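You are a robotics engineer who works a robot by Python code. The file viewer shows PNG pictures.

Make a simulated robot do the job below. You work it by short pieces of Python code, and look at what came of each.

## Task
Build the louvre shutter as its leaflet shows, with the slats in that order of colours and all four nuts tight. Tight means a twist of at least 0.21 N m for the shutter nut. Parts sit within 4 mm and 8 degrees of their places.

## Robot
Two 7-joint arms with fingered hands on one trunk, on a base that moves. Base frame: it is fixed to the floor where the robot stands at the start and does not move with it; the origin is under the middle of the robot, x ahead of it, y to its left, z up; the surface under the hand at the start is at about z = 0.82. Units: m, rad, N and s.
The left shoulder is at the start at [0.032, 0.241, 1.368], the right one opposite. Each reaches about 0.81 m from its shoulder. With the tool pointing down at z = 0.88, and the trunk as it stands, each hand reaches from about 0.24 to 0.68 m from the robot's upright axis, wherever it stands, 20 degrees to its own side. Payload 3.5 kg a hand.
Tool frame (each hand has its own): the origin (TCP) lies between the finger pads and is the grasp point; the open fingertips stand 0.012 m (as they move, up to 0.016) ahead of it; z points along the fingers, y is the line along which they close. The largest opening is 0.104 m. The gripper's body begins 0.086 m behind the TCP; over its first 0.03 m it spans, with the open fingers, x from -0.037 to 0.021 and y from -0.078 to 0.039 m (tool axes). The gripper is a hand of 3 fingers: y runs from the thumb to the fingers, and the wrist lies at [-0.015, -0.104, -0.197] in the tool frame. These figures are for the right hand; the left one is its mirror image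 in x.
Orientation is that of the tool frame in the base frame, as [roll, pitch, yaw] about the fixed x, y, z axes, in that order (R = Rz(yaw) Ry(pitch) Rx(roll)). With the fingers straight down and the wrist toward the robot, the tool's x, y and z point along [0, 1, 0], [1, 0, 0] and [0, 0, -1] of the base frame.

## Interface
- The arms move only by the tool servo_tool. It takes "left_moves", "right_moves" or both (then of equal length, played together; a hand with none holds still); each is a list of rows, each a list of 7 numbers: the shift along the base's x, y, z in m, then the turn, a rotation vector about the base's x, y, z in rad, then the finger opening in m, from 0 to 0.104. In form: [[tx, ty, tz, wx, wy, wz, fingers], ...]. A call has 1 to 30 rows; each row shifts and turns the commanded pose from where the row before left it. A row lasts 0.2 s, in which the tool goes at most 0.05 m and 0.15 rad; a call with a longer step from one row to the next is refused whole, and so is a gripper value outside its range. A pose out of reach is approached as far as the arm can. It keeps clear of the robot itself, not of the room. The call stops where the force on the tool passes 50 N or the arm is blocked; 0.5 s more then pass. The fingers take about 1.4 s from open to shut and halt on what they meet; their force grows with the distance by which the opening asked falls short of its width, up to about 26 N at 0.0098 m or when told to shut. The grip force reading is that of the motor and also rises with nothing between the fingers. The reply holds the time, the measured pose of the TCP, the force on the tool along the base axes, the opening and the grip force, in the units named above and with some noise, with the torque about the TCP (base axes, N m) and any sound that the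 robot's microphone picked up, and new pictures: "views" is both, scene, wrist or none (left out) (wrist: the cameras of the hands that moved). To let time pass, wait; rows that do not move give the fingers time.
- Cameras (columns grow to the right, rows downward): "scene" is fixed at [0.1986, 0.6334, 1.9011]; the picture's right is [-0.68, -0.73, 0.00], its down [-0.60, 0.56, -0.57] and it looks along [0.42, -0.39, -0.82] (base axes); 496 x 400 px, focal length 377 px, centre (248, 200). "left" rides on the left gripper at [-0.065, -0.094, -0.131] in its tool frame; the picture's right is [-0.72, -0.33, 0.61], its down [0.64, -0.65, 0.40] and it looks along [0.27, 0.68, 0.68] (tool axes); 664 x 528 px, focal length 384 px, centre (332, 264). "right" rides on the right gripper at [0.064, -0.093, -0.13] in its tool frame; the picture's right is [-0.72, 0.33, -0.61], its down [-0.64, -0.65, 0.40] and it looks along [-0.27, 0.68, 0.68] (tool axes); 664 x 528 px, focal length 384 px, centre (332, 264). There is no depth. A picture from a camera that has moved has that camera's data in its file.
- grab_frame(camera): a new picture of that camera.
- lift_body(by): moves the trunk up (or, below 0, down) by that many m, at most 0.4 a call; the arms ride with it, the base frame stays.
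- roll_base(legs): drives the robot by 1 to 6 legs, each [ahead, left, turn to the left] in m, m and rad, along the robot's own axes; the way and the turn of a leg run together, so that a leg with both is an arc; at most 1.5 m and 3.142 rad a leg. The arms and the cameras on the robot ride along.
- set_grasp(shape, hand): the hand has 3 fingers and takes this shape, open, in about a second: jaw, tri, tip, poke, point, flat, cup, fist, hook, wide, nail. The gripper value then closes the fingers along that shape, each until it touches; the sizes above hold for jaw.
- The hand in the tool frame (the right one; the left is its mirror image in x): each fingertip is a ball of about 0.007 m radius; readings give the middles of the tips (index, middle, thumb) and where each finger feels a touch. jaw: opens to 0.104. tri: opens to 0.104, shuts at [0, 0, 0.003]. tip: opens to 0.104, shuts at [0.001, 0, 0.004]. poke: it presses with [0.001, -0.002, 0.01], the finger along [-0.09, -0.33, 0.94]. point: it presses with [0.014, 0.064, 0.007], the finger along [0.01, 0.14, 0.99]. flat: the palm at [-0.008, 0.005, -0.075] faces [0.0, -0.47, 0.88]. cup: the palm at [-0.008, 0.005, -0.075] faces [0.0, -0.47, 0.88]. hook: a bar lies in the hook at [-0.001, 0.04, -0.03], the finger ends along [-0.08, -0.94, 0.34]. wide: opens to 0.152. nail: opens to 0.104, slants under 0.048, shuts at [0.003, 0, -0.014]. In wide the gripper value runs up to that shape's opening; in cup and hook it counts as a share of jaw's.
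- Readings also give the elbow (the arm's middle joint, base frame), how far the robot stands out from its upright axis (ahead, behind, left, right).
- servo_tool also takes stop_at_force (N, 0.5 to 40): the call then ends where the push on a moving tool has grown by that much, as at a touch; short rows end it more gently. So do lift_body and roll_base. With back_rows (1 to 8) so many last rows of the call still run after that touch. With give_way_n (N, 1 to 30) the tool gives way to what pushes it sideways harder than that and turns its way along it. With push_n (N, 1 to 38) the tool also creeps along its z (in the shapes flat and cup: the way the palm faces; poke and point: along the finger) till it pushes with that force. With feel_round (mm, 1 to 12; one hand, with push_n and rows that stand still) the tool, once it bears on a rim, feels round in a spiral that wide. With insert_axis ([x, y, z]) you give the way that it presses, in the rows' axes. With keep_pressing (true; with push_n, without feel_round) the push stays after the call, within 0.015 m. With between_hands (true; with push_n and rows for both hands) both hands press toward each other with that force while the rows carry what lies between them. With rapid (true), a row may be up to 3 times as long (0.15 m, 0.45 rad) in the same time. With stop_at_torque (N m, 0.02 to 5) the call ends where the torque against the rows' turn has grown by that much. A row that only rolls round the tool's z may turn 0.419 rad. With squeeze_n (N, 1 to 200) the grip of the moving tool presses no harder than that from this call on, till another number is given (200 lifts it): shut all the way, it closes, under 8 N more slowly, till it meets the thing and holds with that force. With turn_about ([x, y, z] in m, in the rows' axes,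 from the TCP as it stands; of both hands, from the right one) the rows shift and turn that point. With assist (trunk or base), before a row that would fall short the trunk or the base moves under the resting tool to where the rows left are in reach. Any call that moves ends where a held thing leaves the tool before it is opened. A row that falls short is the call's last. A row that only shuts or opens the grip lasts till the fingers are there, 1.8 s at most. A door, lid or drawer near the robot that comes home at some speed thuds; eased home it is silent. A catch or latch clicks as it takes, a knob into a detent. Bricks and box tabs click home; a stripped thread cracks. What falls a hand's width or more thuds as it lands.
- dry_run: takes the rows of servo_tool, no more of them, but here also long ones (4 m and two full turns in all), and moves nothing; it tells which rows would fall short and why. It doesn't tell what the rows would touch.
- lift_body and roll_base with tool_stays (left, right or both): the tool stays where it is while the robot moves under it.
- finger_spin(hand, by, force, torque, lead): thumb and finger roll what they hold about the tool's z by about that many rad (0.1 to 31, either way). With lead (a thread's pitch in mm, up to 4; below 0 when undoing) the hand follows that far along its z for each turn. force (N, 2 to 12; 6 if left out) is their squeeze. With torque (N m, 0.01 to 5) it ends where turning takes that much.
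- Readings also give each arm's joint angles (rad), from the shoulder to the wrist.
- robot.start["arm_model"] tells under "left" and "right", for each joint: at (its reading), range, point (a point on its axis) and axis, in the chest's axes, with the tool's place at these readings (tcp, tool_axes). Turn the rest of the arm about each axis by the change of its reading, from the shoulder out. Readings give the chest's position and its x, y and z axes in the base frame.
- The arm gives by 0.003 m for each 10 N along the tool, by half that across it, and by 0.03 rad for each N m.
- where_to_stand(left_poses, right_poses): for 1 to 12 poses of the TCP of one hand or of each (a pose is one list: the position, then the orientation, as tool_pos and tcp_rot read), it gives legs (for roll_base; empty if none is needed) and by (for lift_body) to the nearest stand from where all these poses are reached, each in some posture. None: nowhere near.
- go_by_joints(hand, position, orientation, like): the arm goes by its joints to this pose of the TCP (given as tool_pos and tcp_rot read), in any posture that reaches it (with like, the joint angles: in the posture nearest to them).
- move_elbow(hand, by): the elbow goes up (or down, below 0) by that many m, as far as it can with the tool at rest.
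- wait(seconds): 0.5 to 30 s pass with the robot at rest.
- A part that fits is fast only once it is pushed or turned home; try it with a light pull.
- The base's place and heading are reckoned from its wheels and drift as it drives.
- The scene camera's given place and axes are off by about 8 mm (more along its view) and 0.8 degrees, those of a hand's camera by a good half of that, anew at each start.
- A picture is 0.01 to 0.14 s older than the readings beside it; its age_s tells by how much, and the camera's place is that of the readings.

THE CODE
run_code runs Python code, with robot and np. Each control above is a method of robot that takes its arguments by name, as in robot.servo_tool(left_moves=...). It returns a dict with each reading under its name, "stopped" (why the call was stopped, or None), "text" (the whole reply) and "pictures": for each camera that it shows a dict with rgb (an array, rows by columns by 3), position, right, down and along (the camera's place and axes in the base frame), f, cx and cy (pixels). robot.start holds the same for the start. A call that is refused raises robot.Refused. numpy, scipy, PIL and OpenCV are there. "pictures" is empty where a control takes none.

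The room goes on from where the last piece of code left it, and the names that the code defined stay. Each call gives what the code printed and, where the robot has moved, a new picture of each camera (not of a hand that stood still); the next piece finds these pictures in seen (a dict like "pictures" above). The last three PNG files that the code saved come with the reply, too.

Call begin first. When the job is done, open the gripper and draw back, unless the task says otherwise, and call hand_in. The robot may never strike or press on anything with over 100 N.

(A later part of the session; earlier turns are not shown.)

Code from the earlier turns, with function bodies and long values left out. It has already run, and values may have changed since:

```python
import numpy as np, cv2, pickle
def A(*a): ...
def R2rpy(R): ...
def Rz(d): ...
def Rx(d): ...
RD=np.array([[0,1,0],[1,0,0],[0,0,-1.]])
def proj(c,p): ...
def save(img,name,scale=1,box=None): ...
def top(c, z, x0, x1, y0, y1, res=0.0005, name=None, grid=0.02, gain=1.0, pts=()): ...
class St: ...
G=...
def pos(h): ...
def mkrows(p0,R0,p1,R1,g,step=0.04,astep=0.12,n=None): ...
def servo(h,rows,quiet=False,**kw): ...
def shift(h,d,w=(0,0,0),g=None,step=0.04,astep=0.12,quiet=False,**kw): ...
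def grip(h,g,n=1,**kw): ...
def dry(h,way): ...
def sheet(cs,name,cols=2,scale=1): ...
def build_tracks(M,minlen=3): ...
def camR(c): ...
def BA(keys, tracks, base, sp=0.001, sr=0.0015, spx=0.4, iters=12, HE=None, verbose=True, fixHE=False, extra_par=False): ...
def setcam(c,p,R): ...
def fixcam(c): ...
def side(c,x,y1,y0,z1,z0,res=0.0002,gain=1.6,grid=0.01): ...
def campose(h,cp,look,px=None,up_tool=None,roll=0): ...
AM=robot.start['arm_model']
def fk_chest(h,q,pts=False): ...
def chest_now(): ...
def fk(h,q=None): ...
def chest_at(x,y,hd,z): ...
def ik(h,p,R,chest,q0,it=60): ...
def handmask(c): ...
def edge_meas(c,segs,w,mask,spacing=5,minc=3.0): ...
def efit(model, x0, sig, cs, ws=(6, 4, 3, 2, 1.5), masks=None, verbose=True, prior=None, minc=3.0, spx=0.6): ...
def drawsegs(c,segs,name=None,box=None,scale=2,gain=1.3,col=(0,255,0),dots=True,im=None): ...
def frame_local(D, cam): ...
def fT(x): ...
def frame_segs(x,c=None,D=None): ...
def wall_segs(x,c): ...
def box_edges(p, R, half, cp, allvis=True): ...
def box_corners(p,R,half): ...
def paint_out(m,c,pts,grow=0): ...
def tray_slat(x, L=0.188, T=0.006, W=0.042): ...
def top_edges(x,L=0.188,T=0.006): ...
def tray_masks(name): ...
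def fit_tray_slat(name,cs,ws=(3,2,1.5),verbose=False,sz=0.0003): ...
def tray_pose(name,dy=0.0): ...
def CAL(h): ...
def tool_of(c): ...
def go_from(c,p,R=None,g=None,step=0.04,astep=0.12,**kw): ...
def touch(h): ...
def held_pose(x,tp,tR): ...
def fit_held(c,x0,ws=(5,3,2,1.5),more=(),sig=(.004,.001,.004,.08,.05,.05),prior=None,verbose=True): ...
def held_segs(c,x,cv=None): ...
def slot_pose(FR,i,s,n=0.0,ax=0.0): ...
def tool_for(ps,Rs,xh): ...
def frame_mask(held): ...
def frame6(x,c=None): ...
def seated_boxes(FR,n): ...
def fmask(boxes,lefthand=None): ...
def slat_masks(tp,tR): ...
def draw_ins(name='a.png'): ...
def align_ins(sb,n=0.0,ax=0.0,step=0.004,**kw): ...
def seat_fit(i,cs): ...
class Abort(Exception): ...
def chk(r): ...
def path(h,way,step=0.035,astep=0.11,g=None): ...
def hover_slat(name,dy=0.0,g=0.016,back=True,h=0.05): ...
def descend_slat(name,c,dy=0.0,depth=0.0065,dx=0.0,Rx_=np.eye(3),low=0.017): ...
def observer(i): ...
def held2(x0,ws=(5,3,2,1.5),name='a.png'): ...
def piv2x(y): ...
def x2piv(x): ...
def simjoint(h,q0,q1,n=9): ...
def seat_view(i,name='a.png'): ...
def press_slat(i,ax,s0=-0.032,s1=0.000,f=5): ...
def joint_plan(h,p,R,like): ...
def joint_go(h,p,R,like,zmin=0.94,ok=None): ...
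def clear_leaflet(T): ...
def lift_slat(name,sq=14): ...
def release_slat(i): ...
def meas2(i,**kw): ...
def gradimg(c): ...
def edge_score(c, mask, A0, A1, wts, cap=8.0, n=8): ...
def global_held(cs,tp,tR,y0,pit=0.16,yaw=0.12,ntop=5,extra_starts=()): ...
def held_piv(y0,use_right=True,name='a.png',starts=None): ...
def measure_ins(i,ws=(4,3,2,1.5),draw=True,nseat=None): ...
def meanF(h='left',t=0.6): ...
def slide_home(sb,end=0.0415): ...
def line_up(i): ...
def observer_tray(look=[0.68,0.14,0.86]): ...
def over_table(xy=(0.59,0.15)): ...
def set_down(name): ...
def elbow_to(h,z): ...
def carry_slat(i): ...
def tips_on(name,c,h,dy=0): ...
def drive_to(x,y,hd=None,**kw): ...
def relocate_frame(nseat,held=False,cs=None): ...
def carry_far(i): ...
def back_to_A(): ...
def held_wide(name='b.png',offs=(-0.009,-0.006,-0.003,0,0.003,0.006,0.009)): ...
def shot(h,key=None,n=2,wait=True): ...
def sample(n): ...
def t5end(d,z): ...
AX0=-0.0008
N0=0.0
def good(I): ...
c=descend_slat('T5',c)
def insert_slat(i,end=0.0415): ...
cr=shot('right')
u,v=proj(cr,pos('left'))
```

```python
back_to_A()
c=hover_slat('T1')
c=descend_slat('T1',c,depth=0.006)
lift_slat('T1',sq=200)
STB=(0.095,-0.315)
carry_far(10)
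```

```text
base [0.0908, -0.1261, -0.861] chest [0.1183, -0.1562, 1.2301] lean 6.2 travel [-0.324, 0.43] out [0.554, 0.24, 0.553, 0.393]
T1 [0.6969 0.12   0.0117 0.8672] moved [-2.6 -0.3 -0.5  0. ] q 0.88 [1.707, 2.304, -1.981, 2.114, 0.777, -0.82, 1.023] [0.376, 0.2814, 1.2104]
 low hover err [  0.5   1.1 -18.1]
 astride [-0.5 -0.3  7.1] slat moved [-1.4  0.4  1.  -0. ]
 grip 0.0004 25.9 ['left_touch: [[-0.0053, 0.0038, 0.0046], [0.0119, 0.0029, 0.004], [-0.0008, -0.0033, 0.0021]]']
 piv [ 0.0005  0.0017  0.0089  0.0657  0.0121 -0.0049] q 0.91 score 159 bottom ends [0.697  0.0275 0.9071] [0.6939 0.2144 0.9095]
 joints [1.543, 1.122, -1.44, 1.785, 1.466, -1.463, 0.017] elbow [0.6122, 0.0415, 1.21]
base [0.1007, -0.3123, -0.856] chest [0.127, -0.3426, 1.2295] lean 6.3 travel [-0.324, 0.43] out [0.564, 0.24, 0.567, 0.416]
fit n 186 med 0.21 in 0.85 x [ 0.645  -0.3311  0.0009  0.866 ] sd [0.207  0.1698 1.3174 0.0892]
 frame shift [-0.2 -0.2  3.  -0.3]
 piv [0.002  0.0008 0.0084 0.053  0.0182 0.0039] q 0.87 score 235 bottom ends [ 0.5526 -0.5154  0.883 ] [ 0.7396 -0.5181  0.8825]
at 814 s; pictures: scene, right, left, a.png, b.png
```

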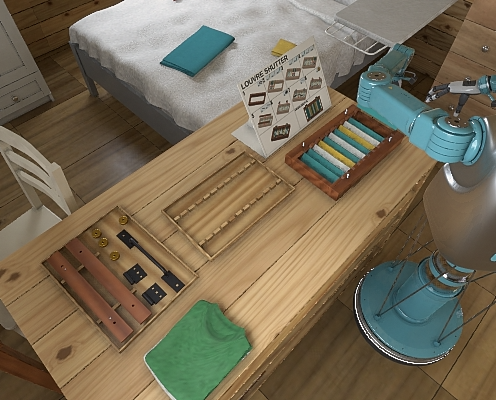

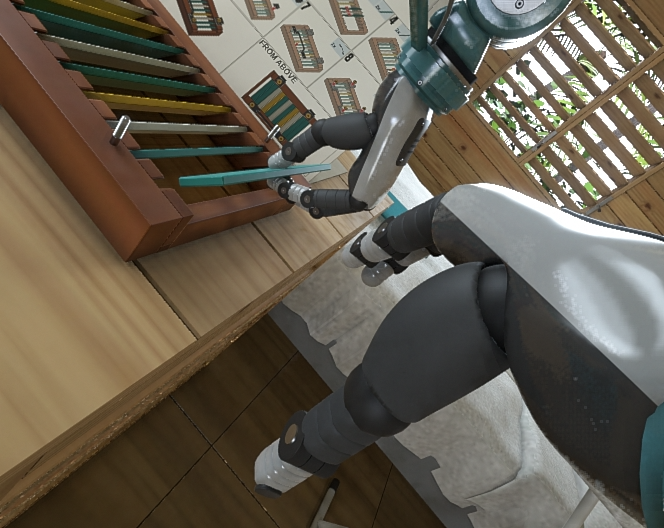

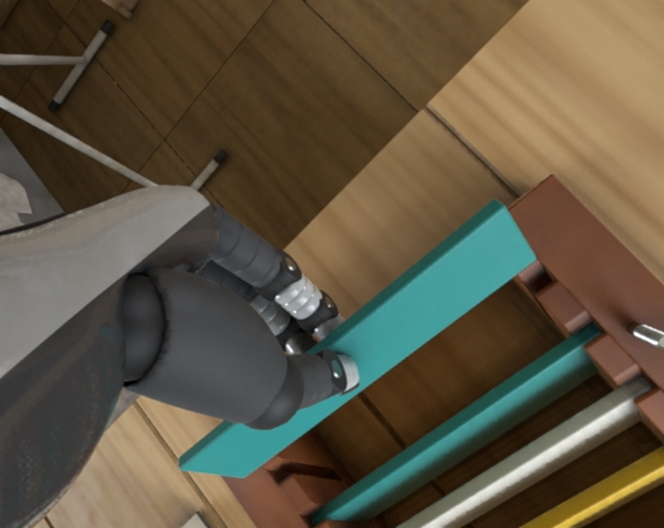

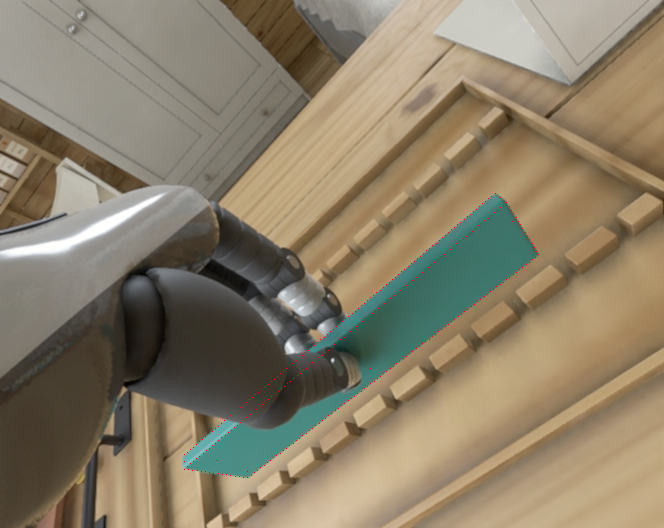

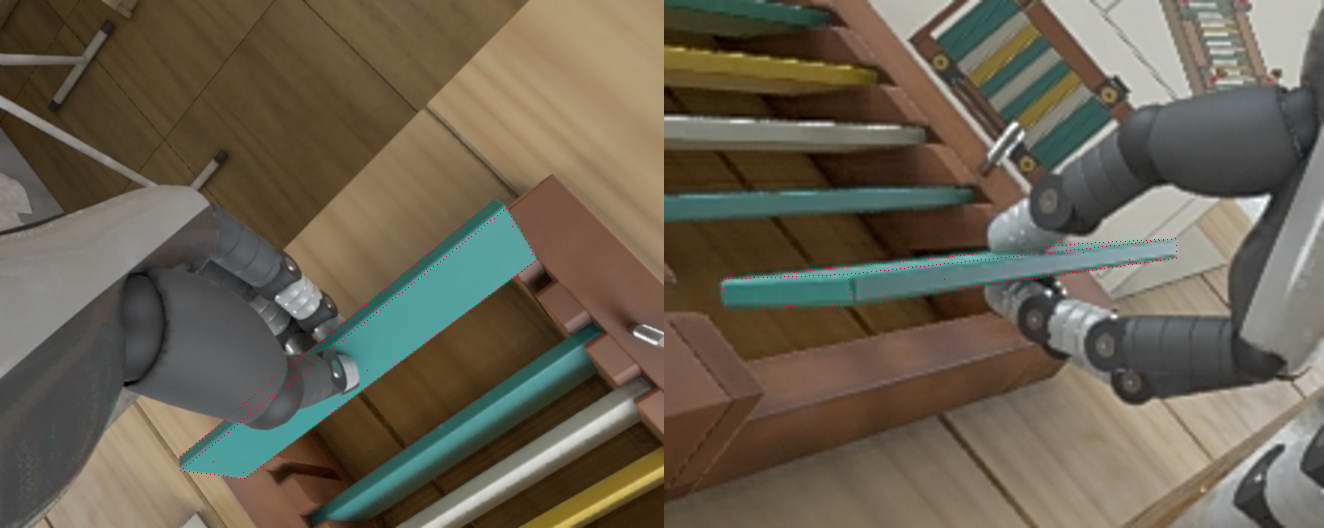

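```python
line_up(10)
insert_slat(10,0.020)
cr=shot('right'); u,v=proj(cr,pos('left')); save(cr,'b.png',5,(u-110,v-70,u+110,v+90))
```

```text
near [  1.   -1.9 -19.9] far [  1.    0.3 -21.5] tilt -0.0 | hand [0.057 0.019 0.003] q [0.85 0.91 0.87] 242 fr [ 0.6451 -0.3318 -0.001   0.8658]
 near [  0.8  -0.3 -15.3] far [  0.8  -0.3 -14.5] tilt -0.6 | hand [0.046 0.017 0.005] q [0.84 0.91 0.85] 223 fr [ 0.6462 -0.3315 -0.0003  0.866 ]
 near [-0.6 -0.4 -9. ] far [-0.6 -0.5 -7.8] tilt 1.5 | hand [0.077 0.01  0.008] q [0.86 0.93 0.87] 225 fr [ 0.6444 -0.3318 -0.0002  0.866 ]
L t 818.7 p [0.6408, -0.5272, 0.8937] rpy [-142.7    0.4    1. ] F [1.5, 0.5, -1.4] M [0.02, -0.01, -0.01] w 0.0013 gf 26.2 STOP:stopped in row 7 (left hand): the force on the tool changed by as much as was asked; the commanded pose now lies on the row's line, as far along as the tool got
   | left_touch: [[-0.005, 0.0024, 0.0035], [0.0102, 0.0043, 0.0032], [0.0009, -0.0037, 0.0022]]
   | left joints allow a turn about the tool's z of: [0.698, -1.571]
   | stopped in row 7 (left hand): the force on the tool changed by as much as was asked; the commanded pose now lies on the row's line, as far along as the tool got
 near [-1.2 -1.7 -1.8] far [-1.3  1.9 -6. ] tilt 1.1 | hand [0.069 0.04  0.028] q [0.88 0.95 0.83] 239 fr [ 0.6444 -0.3315 -0.0004  0.8659]
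Traceback (most recent call last):
  File "code124", line 2, in <module>
    insert_slat(10,0.020)
    ~~~~~~~~~~~^^^^^^^^^^
  File "code121", line 5, in insert_slat
    if min(I['near'][2],I['far'][2])<0.007: raise Abort('an end is not in')
                                            ^^^^^^^^^^^^^^^^^^^^^^^^^^^^^^^
Abort: an end is not in
at 819 s; pictures: scene, left, a.png
```

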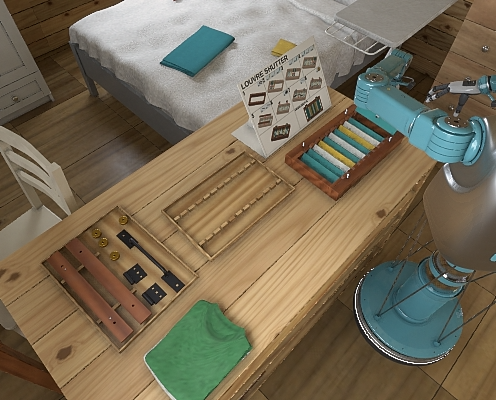

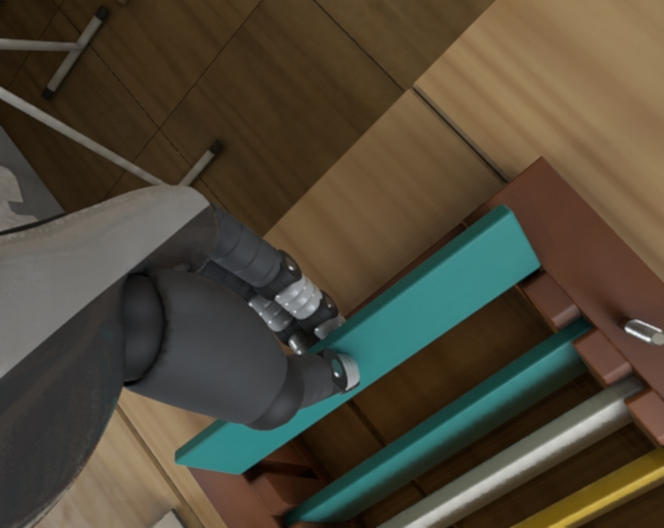

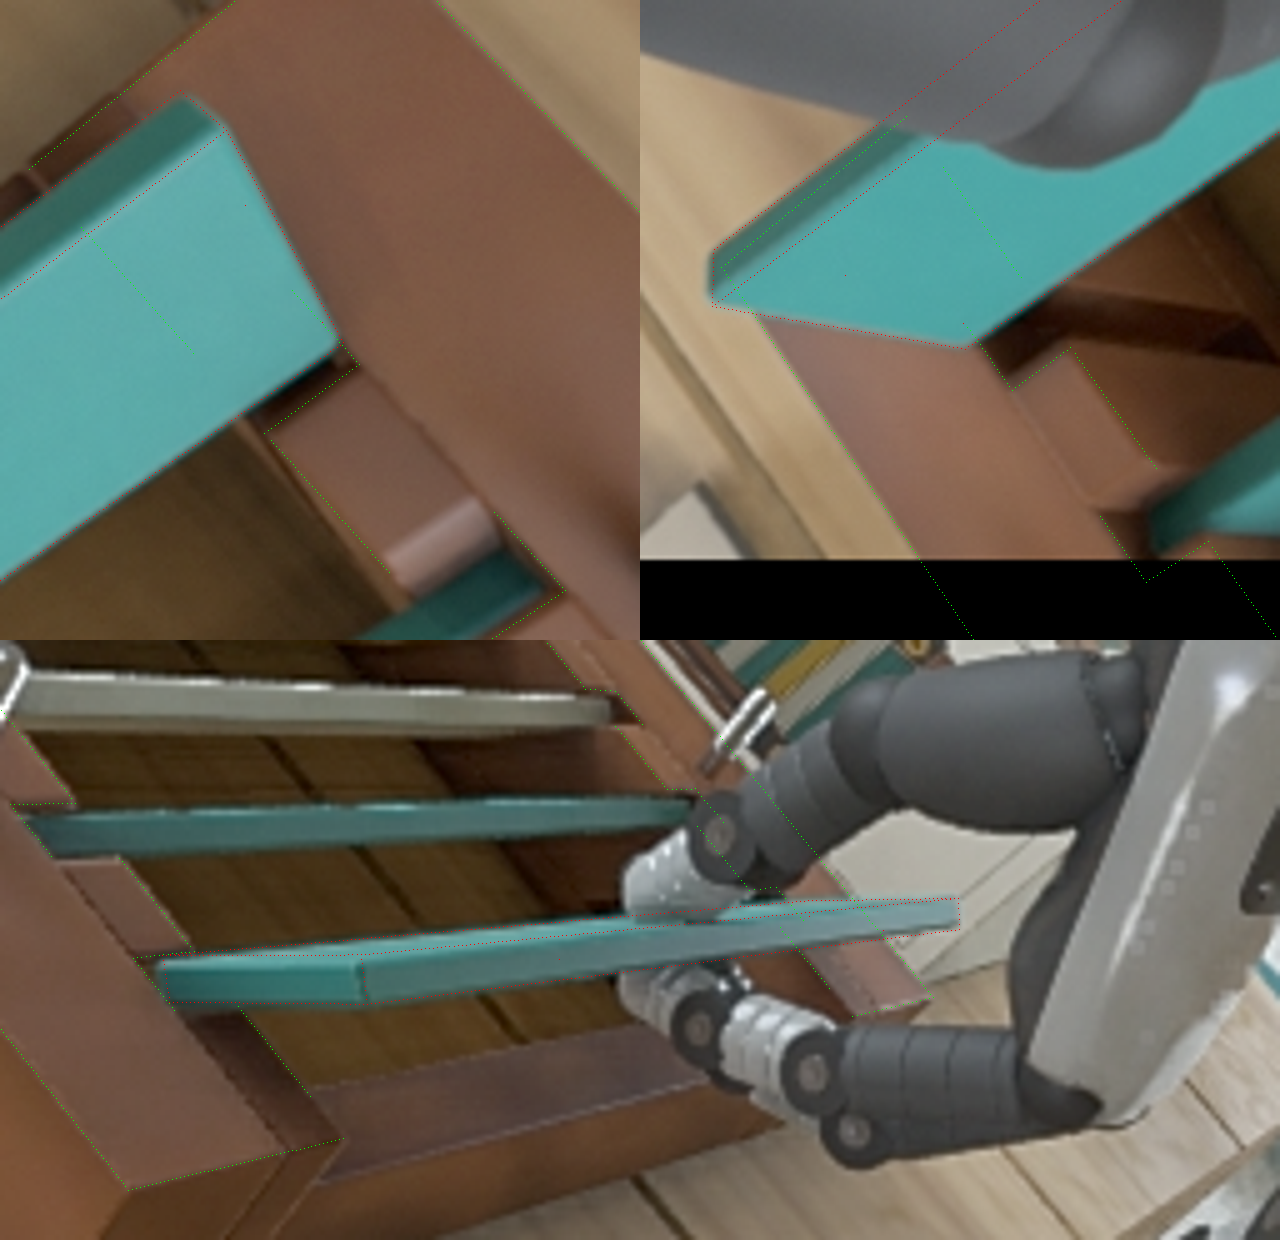

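```python
chk(shift('left',G.ins['Rsl']@A(0,0,-0.008),step=0.003,quiet=True))
AX0=-0.0005
line_up(10)
insert_slat(10,0.020)
cr=shot('right'); u,v=proj(cr,pos('left')); save(cr,'b.png',5,(u-110,v-70,u+110,v+90))
```

```text
near [ -2.2  -1.4 -11.1] far [ -2.2   1.1 -10.9] tilt 1.0 | hand [0.068 0.018 0.022] q [0.86 0.94 0.81] 235 fr [ 0.6451 -0.3318  0.0005  0.8665]
 near [ -0.6   0.5 -14. ] far [ -0.6   0.1 -12.5] tilt -0.3 | hand [0.059 0.013 0.015] q [0.84 0.93 0.87] 237 fr [ 0.6461 -0.3311 -0.0001  0.8659]
 near [-0.2 -1.1 -7.3] far [-0.2 -1.  -7.5] tilt 0.2 | hand [0.063 0.012 0.015] q [0.86 0.93 0.79] 236 fr [ 0.6449 -0.3312  0.0001  0.8657]
L t 826.7 p [0.6436, -0.5185, 0.8821] rpy [-143.3   -0.1    1. ] F [2.7, 0.8, 0.3] M [0.02, -0.02, 0.02] w 0.0002 gf 25.7 STOP:stopped in row 11 (left hand): the force on the tool changed by as much as was asked; the commanded pose now lies on the row's line, as far along as the tool got
   | left_touch: [[-0.0058, 0.0028, 0.0039], [0.012, 0.0036, 0.004], [0.0, -0.0041, 0.0024]]
   | left joints allow a turn about the tool's z of: [0.698, -1.571]
   | stopped in row 11 (left hand): the force on the tool changed by as much as was asked; the commanded pose now lies on the row's line, as far along as the tool got
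 near [-1.5 -1.1  6.5] far [-1.7 -1.  14.6] tilt 2.8 | hand [ 0.107 -0.033  0.015] q [0.94 0.93 0.72] 225 fr [ 0.645  -0.3323  0.0004  0.8659]
Traceback (most recent call last):
  File "code125", line 4, in <module>
    insert_slat(10,0.020)
    ~~~~~~~~~~~^^^^^^^^^^
  File "code121", line 5, in insert_slat
    if min(I['near'][2],I['far'][2])<0.007: raise Abort('an end is not in')
                                            ^^^^^^^^^^^^^^^^^^^^^^^^^^^^^^^
Abort: an end is not in
at 827 s; pictures: scene, left, a.png
```

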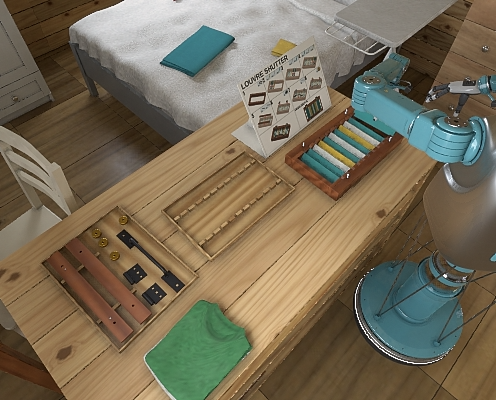

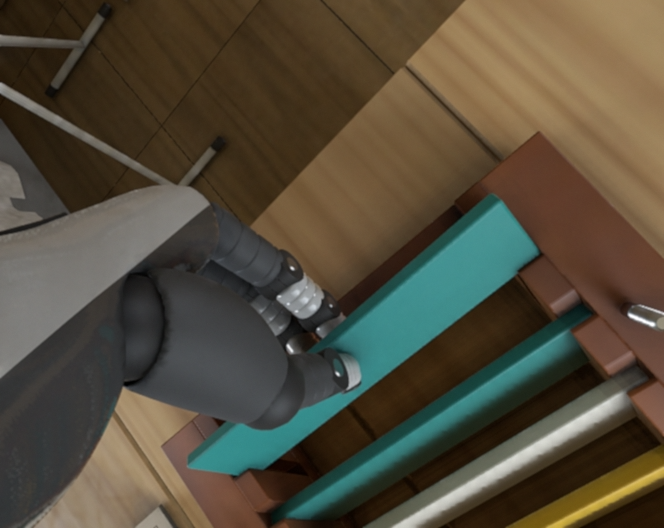

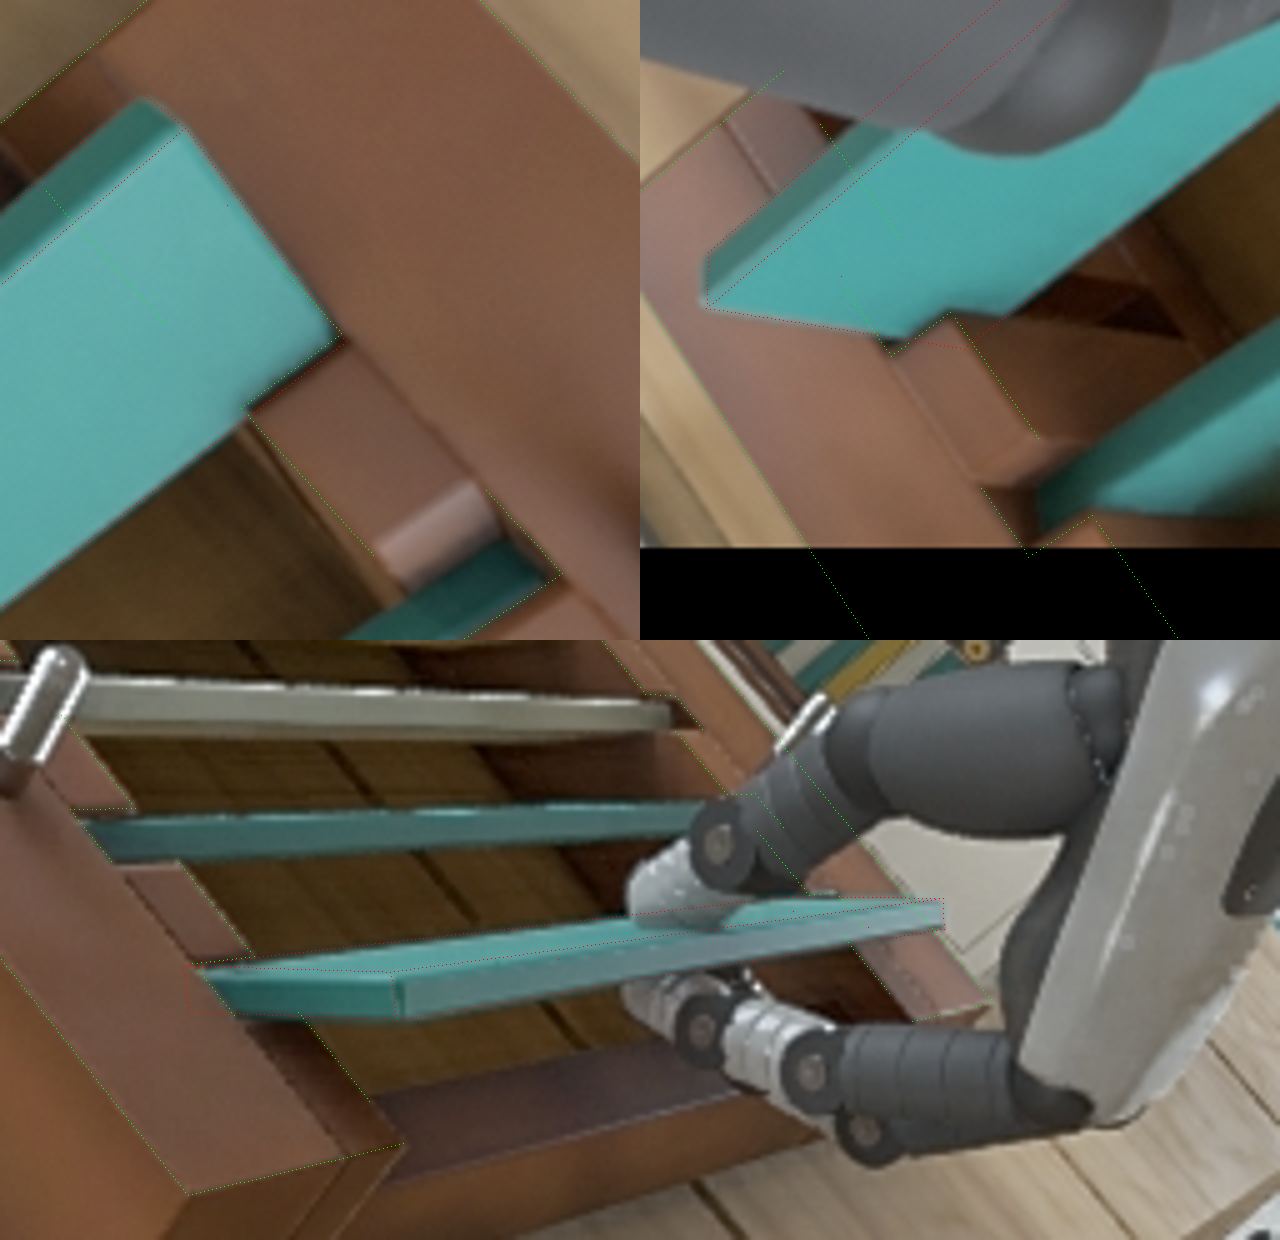

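```python
chk(shift('left',G.ins['Rsl']@A(0.0013,0,0),quiet=True)); I=measure_ins(10,draw=False)
if min(I['near'][2],I['far'][2])<0.005: raise Abort('not in')
slide_home(I['bot'][2],0.021); I=measure_ins(10)
cr=shot('right'); u,v=proj(cr,pos('left')); save(cr,'b.png',5,(u-110,v-70,u+110,v+90))
```

```text
near [-1.5 -1.   6.6] far [-1.8 -0.9 15.9] tilt 2.4 | hand [ 0.102 -0.04   0.015] q [0.9  0.94 0.71] 219 fr [ 0.645  -0.3317  0.0003  0.866 ]
  F slot axes [ 3.  -1.3 -2. ]
L t 829.7 p [0.6446, -0.5107, 0.8741] rpy [-143.5   -0.1    1.1] F [0.5, 0.9, 0.4] M [-0.01, 0.01, -0.01] w 0.0001 gf 25.9 
 near [-1.4 -1.1 18.2] far [-1.5 -1.1 24.4] tilt 2.1 | hand [ 0.097 -0.023  0.013] q [0.88 0.95 0.72] 198 fr [ 0.6452 -0.3318  0.0016  0.8658]
at 831 s; pictures: scene, left, a.png, b.png
```

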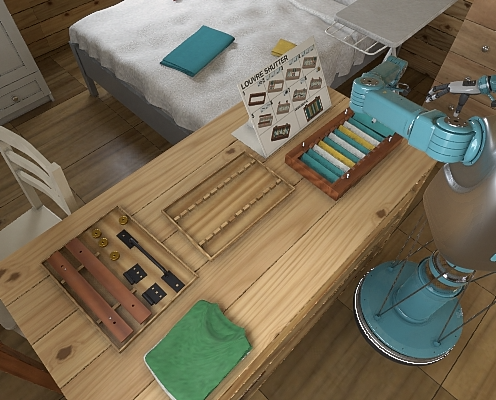

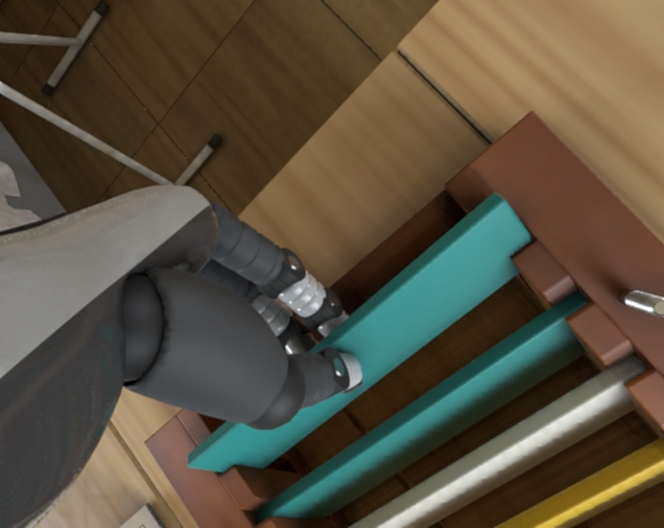

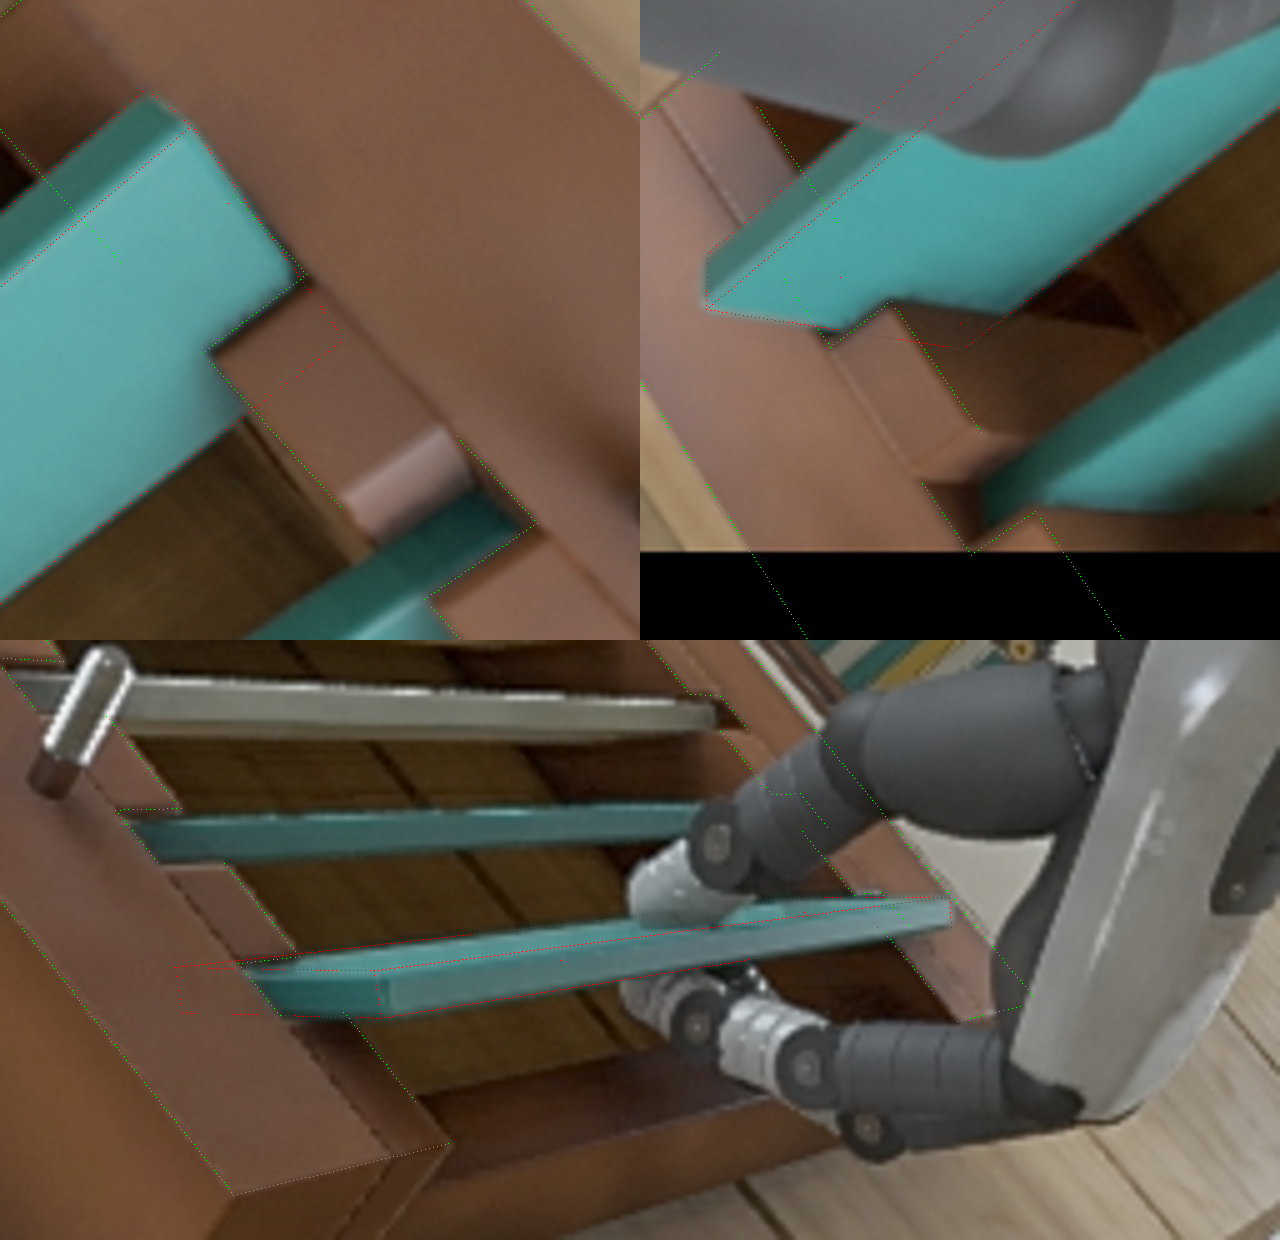

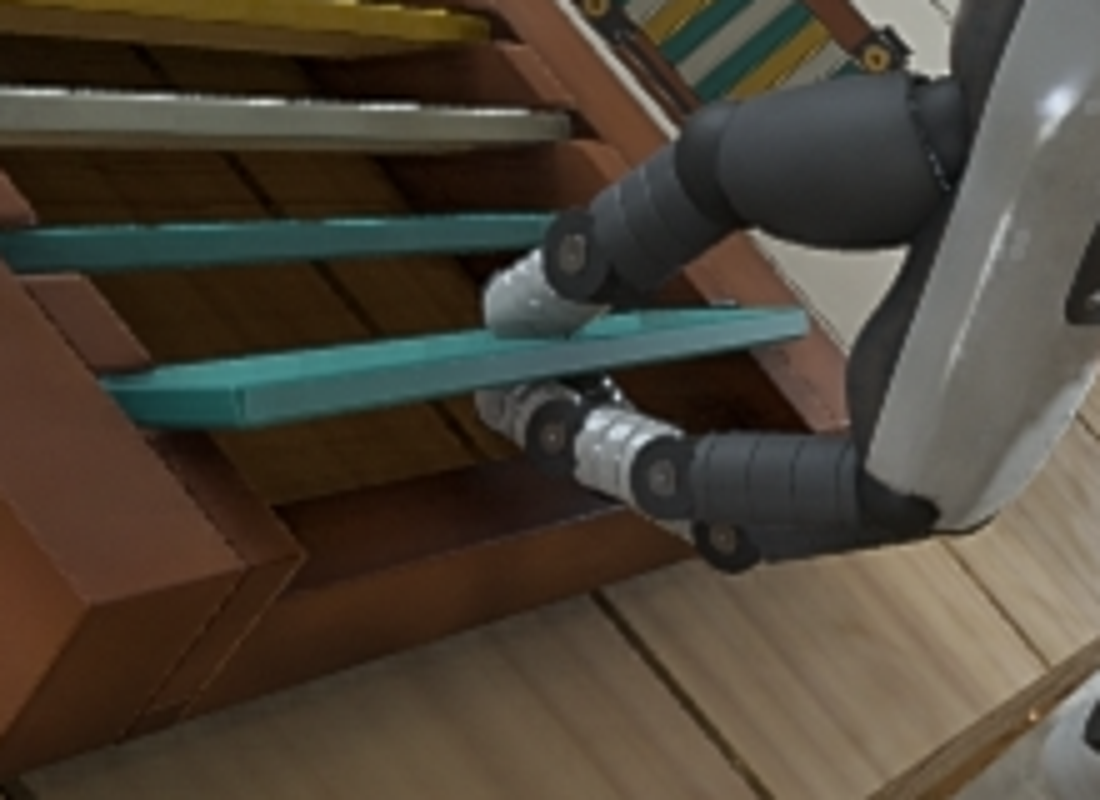

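```python
r=shift('left',G.ins['Rsl']@A(0.0004,0,0.004),step=0.002,stop_at_force=3)
grip('left',0.010,1); print(touch('left'))
chk(shift('left',G.ins['Rsl']@A(0,0,-0.03),step=0.01,quiet=True,stop_at_force=5)); seat_view(10,'b.png')
```

```text
L t 831.7 p [0.6438, -0.5083, 0.8719] rpy [-143.6   -0.2    0.9] F [-1.1, -0.3, 3.3] M [-0.08, -0.02, -0.06] w 0.0003 gf 25.9 
   | left_touch: [[-0.0071, 0.0032, 0.0036], [0.012, 0.0034, 0.004], [0.0, -0.0048, 0.0029]]
   | left joints allow a turn about the tool's z of: [0.698, -1.571]
L t 833.0 p [0.6455, -0.5073, 0.8725] rpy [-143.5   -0.2    1. ] F [-0.9, 1.4, 5.6] M [-0.1, -0.05, 0.03] w 0.0107 gf 0.1 
   | left_mean force: [-0.56, 0.6, 3.44]
   | left_touch: [-, [0.0129, 0.0292, 0.0001], -]
   | right_mean force: [-0.26, -0.15, -0.05]
   | left joints allow a turn about the tool's z of: [0.698, -1.571]
['left_touch: [-, [0.0129, 0.0292, 0.0001], -]']
at 835 s; pictures: scene, left, b.png
```

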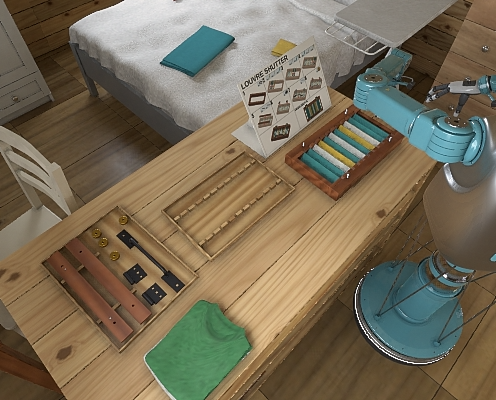

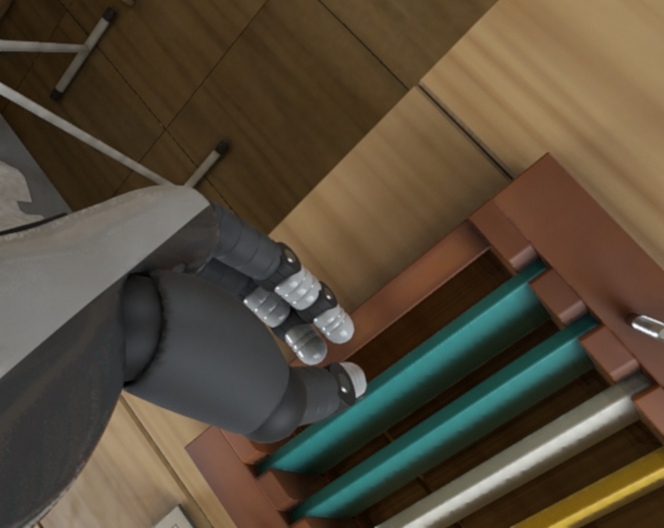

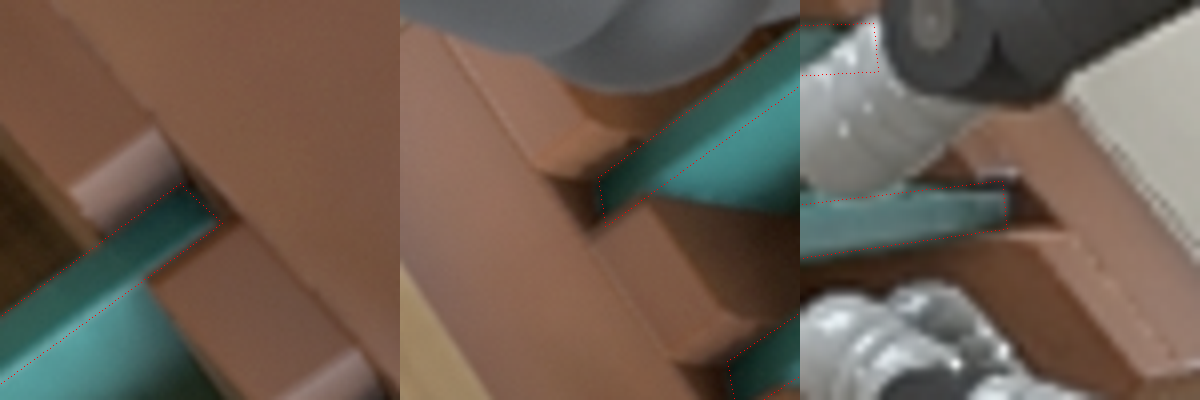

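```python
path('left',[([0.65,-0.50,0.97],Rx(30)@Rz(-85)@RD),([0.66,-0.40,1.0],Rx(20)@Rz(-85)@RD)])
ca=shot('left','f1')
path('left',[([0.66,-0.28,1.0],Rx(10)@Rz(-80)@RD)])
cb=shot('left','f2')
pr,Rr=campose('right',[0.40,-0.50,1.15],[0.65,-0.35,0.87],px=(230,170)); path('right',[(pr,Rr)])
cc=shot('right','f3')
x=efit(frame_segs,G.FR,[.01,.01,.02,.0005],[ca,cb,cc],ws=(5,3,2,1.5),masks=fmask(seated_boxes(G.FR,11)))
save(ca,'a.png'); save(cb,'b.png'); top(cc,0.8663,0.50,0.80,-0.56,-0.10,res=0.0005,name='c.png',gain=1.3)
```

```text
fit n 490 med 0.29 in 0.76 x [ 0.6461 -0.332  -0.006   0.8666] sd [0.0441 0.1152 0.3523 0.0748]
at 841 s; pictures: scene, right, left, a.png, b.png, c.png
```

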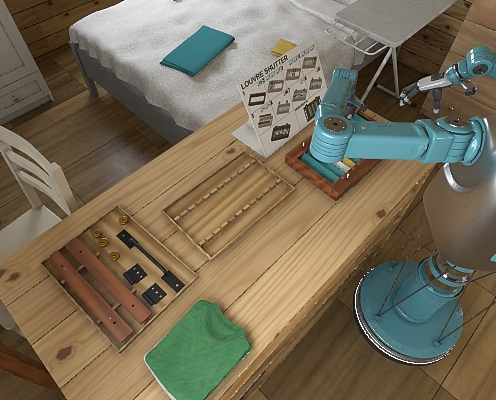

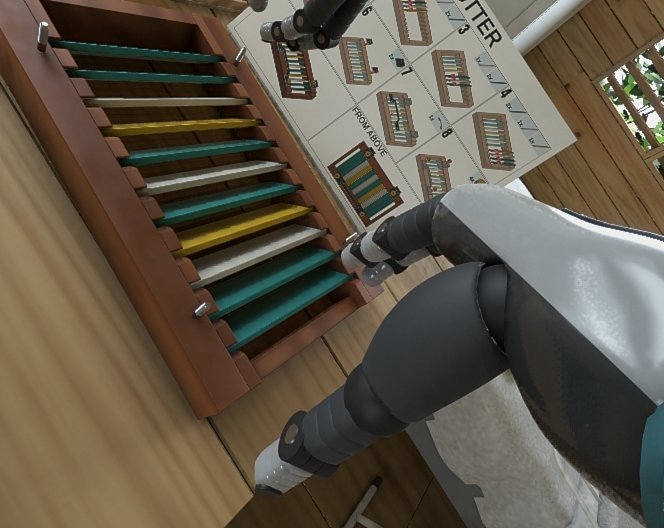

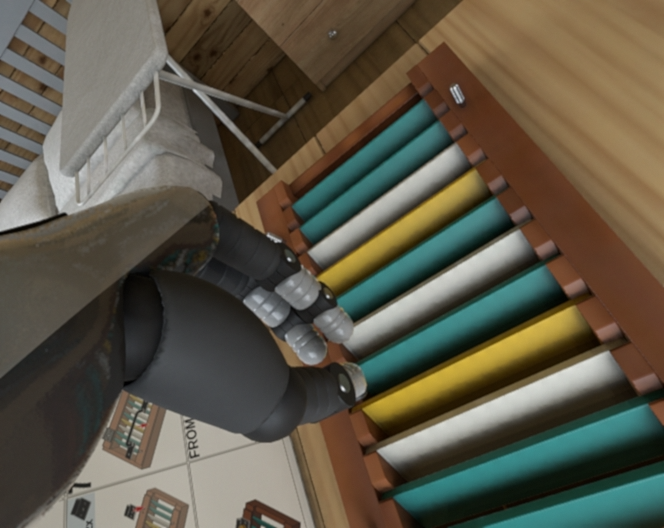

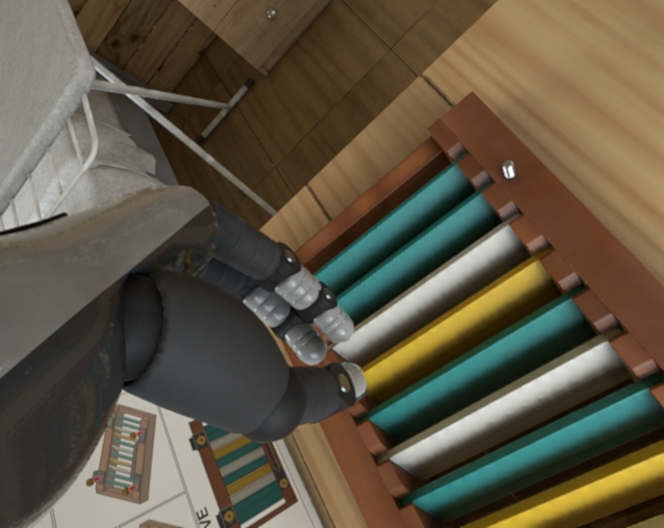

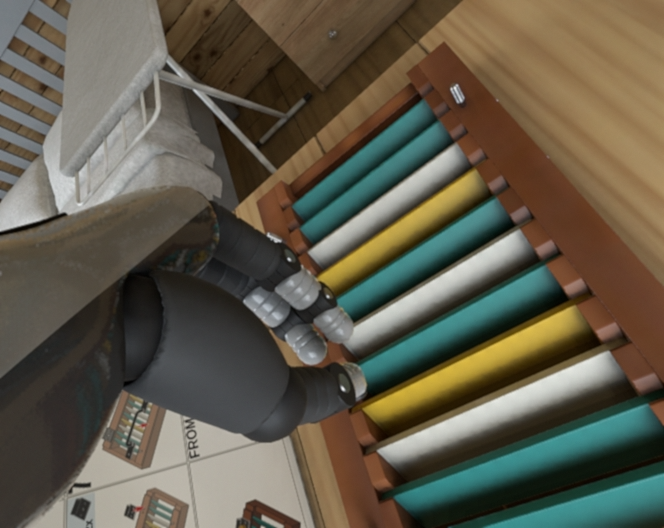

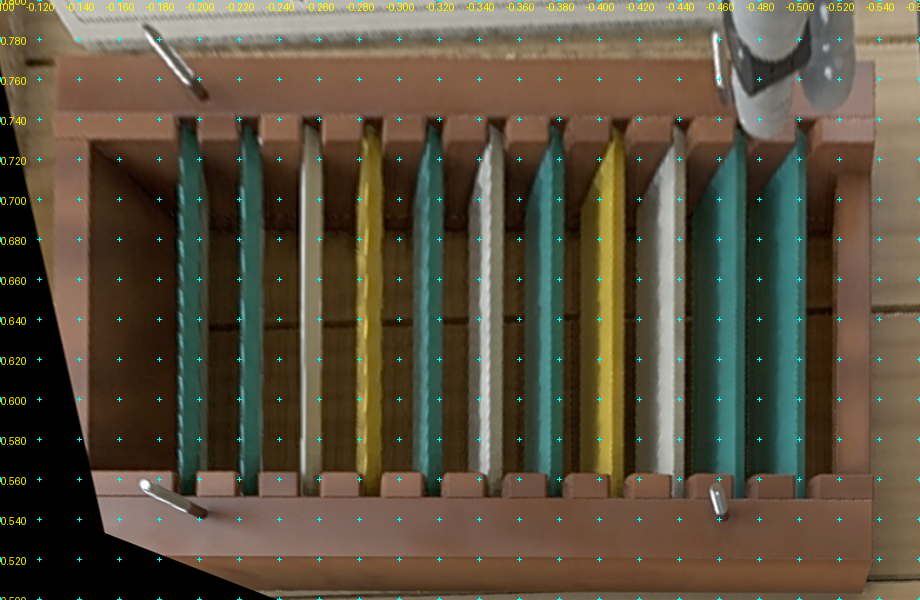

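```python
G.FR=np.r_[x[:3],0.8663]
print(list(G.shots.keys())); print([k for k in G.__dict__])
path('left',[([0.66,-0.10,1.02],Rx(10)@Rz(-65)@RD),([0.62,0.02,1.02],Rz(-40)@RD)])
pr,Rr=campose('right',[0.60,-0.30,1.06],[0.90,-0.30,0.95],px=(260,130)); print(pr,np.degrees(R2rpy(Rr)))
r=dry('right',[(pr,Rr)])
```

```text
['leaf1', 'leaf2', 'leaf3', 'leaf4', 'fr0', 'fr1', 'fr2', 'fr3', 'fr4', 'fr5', 'fr6', 'fr7', 'sl0', 'sl1', 'sl2', 'sl3', 'sl4', 'sl5', 'sl6', 'sl7', 'r0', 'l0', 'hand1', 'under1', 'under2', 'a0', 'a1', 'a2', 'h1', 'i1', 'i1r', 'pair1', 'pair2', 'pair3', 'f1', 'f2', 'f3']
['r', 'grip', 'shots', 'D', 'lastfit', 'slats', 'W', 'FR', 'xh', 'FRl', 'cl', 'cr', 'ins', 'y0', 'lastshot']
L t 843.9 p [0.6321, -0.01, 1.0167] rpy [-177.5   -1.1   43.1] F [0.6, -0.3, 0.5] M [0.03, 0.02, 0.0] w 0.0118 gf 0.1 
   | left hand out of reach, approached as far as the arm can: row 10 (row 10: joint 2, 5 at its end (1 is at the shoulder); short by 0.008 m and 0.035 rad)
   | left joints allow a turn about the tool's z of: [2.793, 0.0]
Traceback (most recent call last):
  File "code129", line 3, in <module>
    path('left',[([0.66,-0.10,1.02],Rx(10)@Rz(-65)@RD),([0.62,0.02,1.02],Rz(-40)@RD)])
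    ~~~~^^^^^^^^^^^^^^^^^^^^^^^^^^^^^^^^^^^^^^^^^^^^^^^^^^^^^^^^^^^^^^^^^^^^^^^^^^^^^^
Abort: fell short 0.0325 0.128
at 844 s; pictures: scene, left
```

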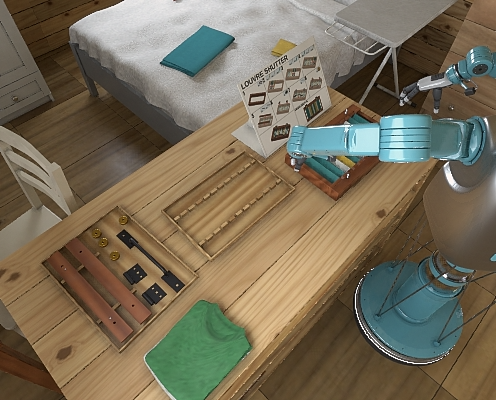

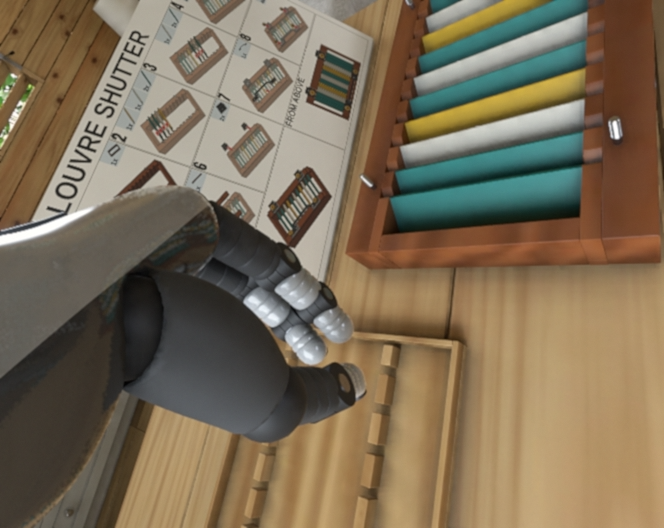

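```python
import inspect
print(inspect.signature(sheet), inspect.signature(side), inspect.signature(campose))
for k in ['leaf1','leaf2','leaf3','leaf4']: print(k,G.shots[k]['position'])
ims=[G.shots[k]['rgb'] for k in ['leaf1','leaf2','leaf3','leaf4']]
save(np.vstack([np.hstack(ims[:2]),np.hstack(ims[2:])]),'a.png')
print(G.r['left_joint angles'],G.r['left_elbow'],A(AM['left']['range']))
```

```text
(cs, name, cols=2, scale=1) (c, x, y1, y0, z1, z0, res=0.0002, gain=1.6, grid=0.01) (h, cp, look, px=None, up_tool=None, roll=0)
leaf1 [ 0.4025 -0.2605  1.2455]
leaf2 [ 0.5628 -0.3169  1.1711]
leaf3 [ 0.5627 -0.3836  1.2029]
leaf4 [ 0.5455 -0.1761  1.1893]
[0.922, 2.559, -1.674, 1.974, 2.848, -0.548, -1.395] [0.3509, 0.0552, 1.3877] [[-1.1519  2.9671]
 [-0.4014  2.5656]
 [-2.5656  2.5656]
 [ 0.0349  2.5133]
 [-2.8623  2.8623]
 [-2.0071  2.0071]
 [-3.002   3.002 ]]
at 844 s; pictures: a.png
```

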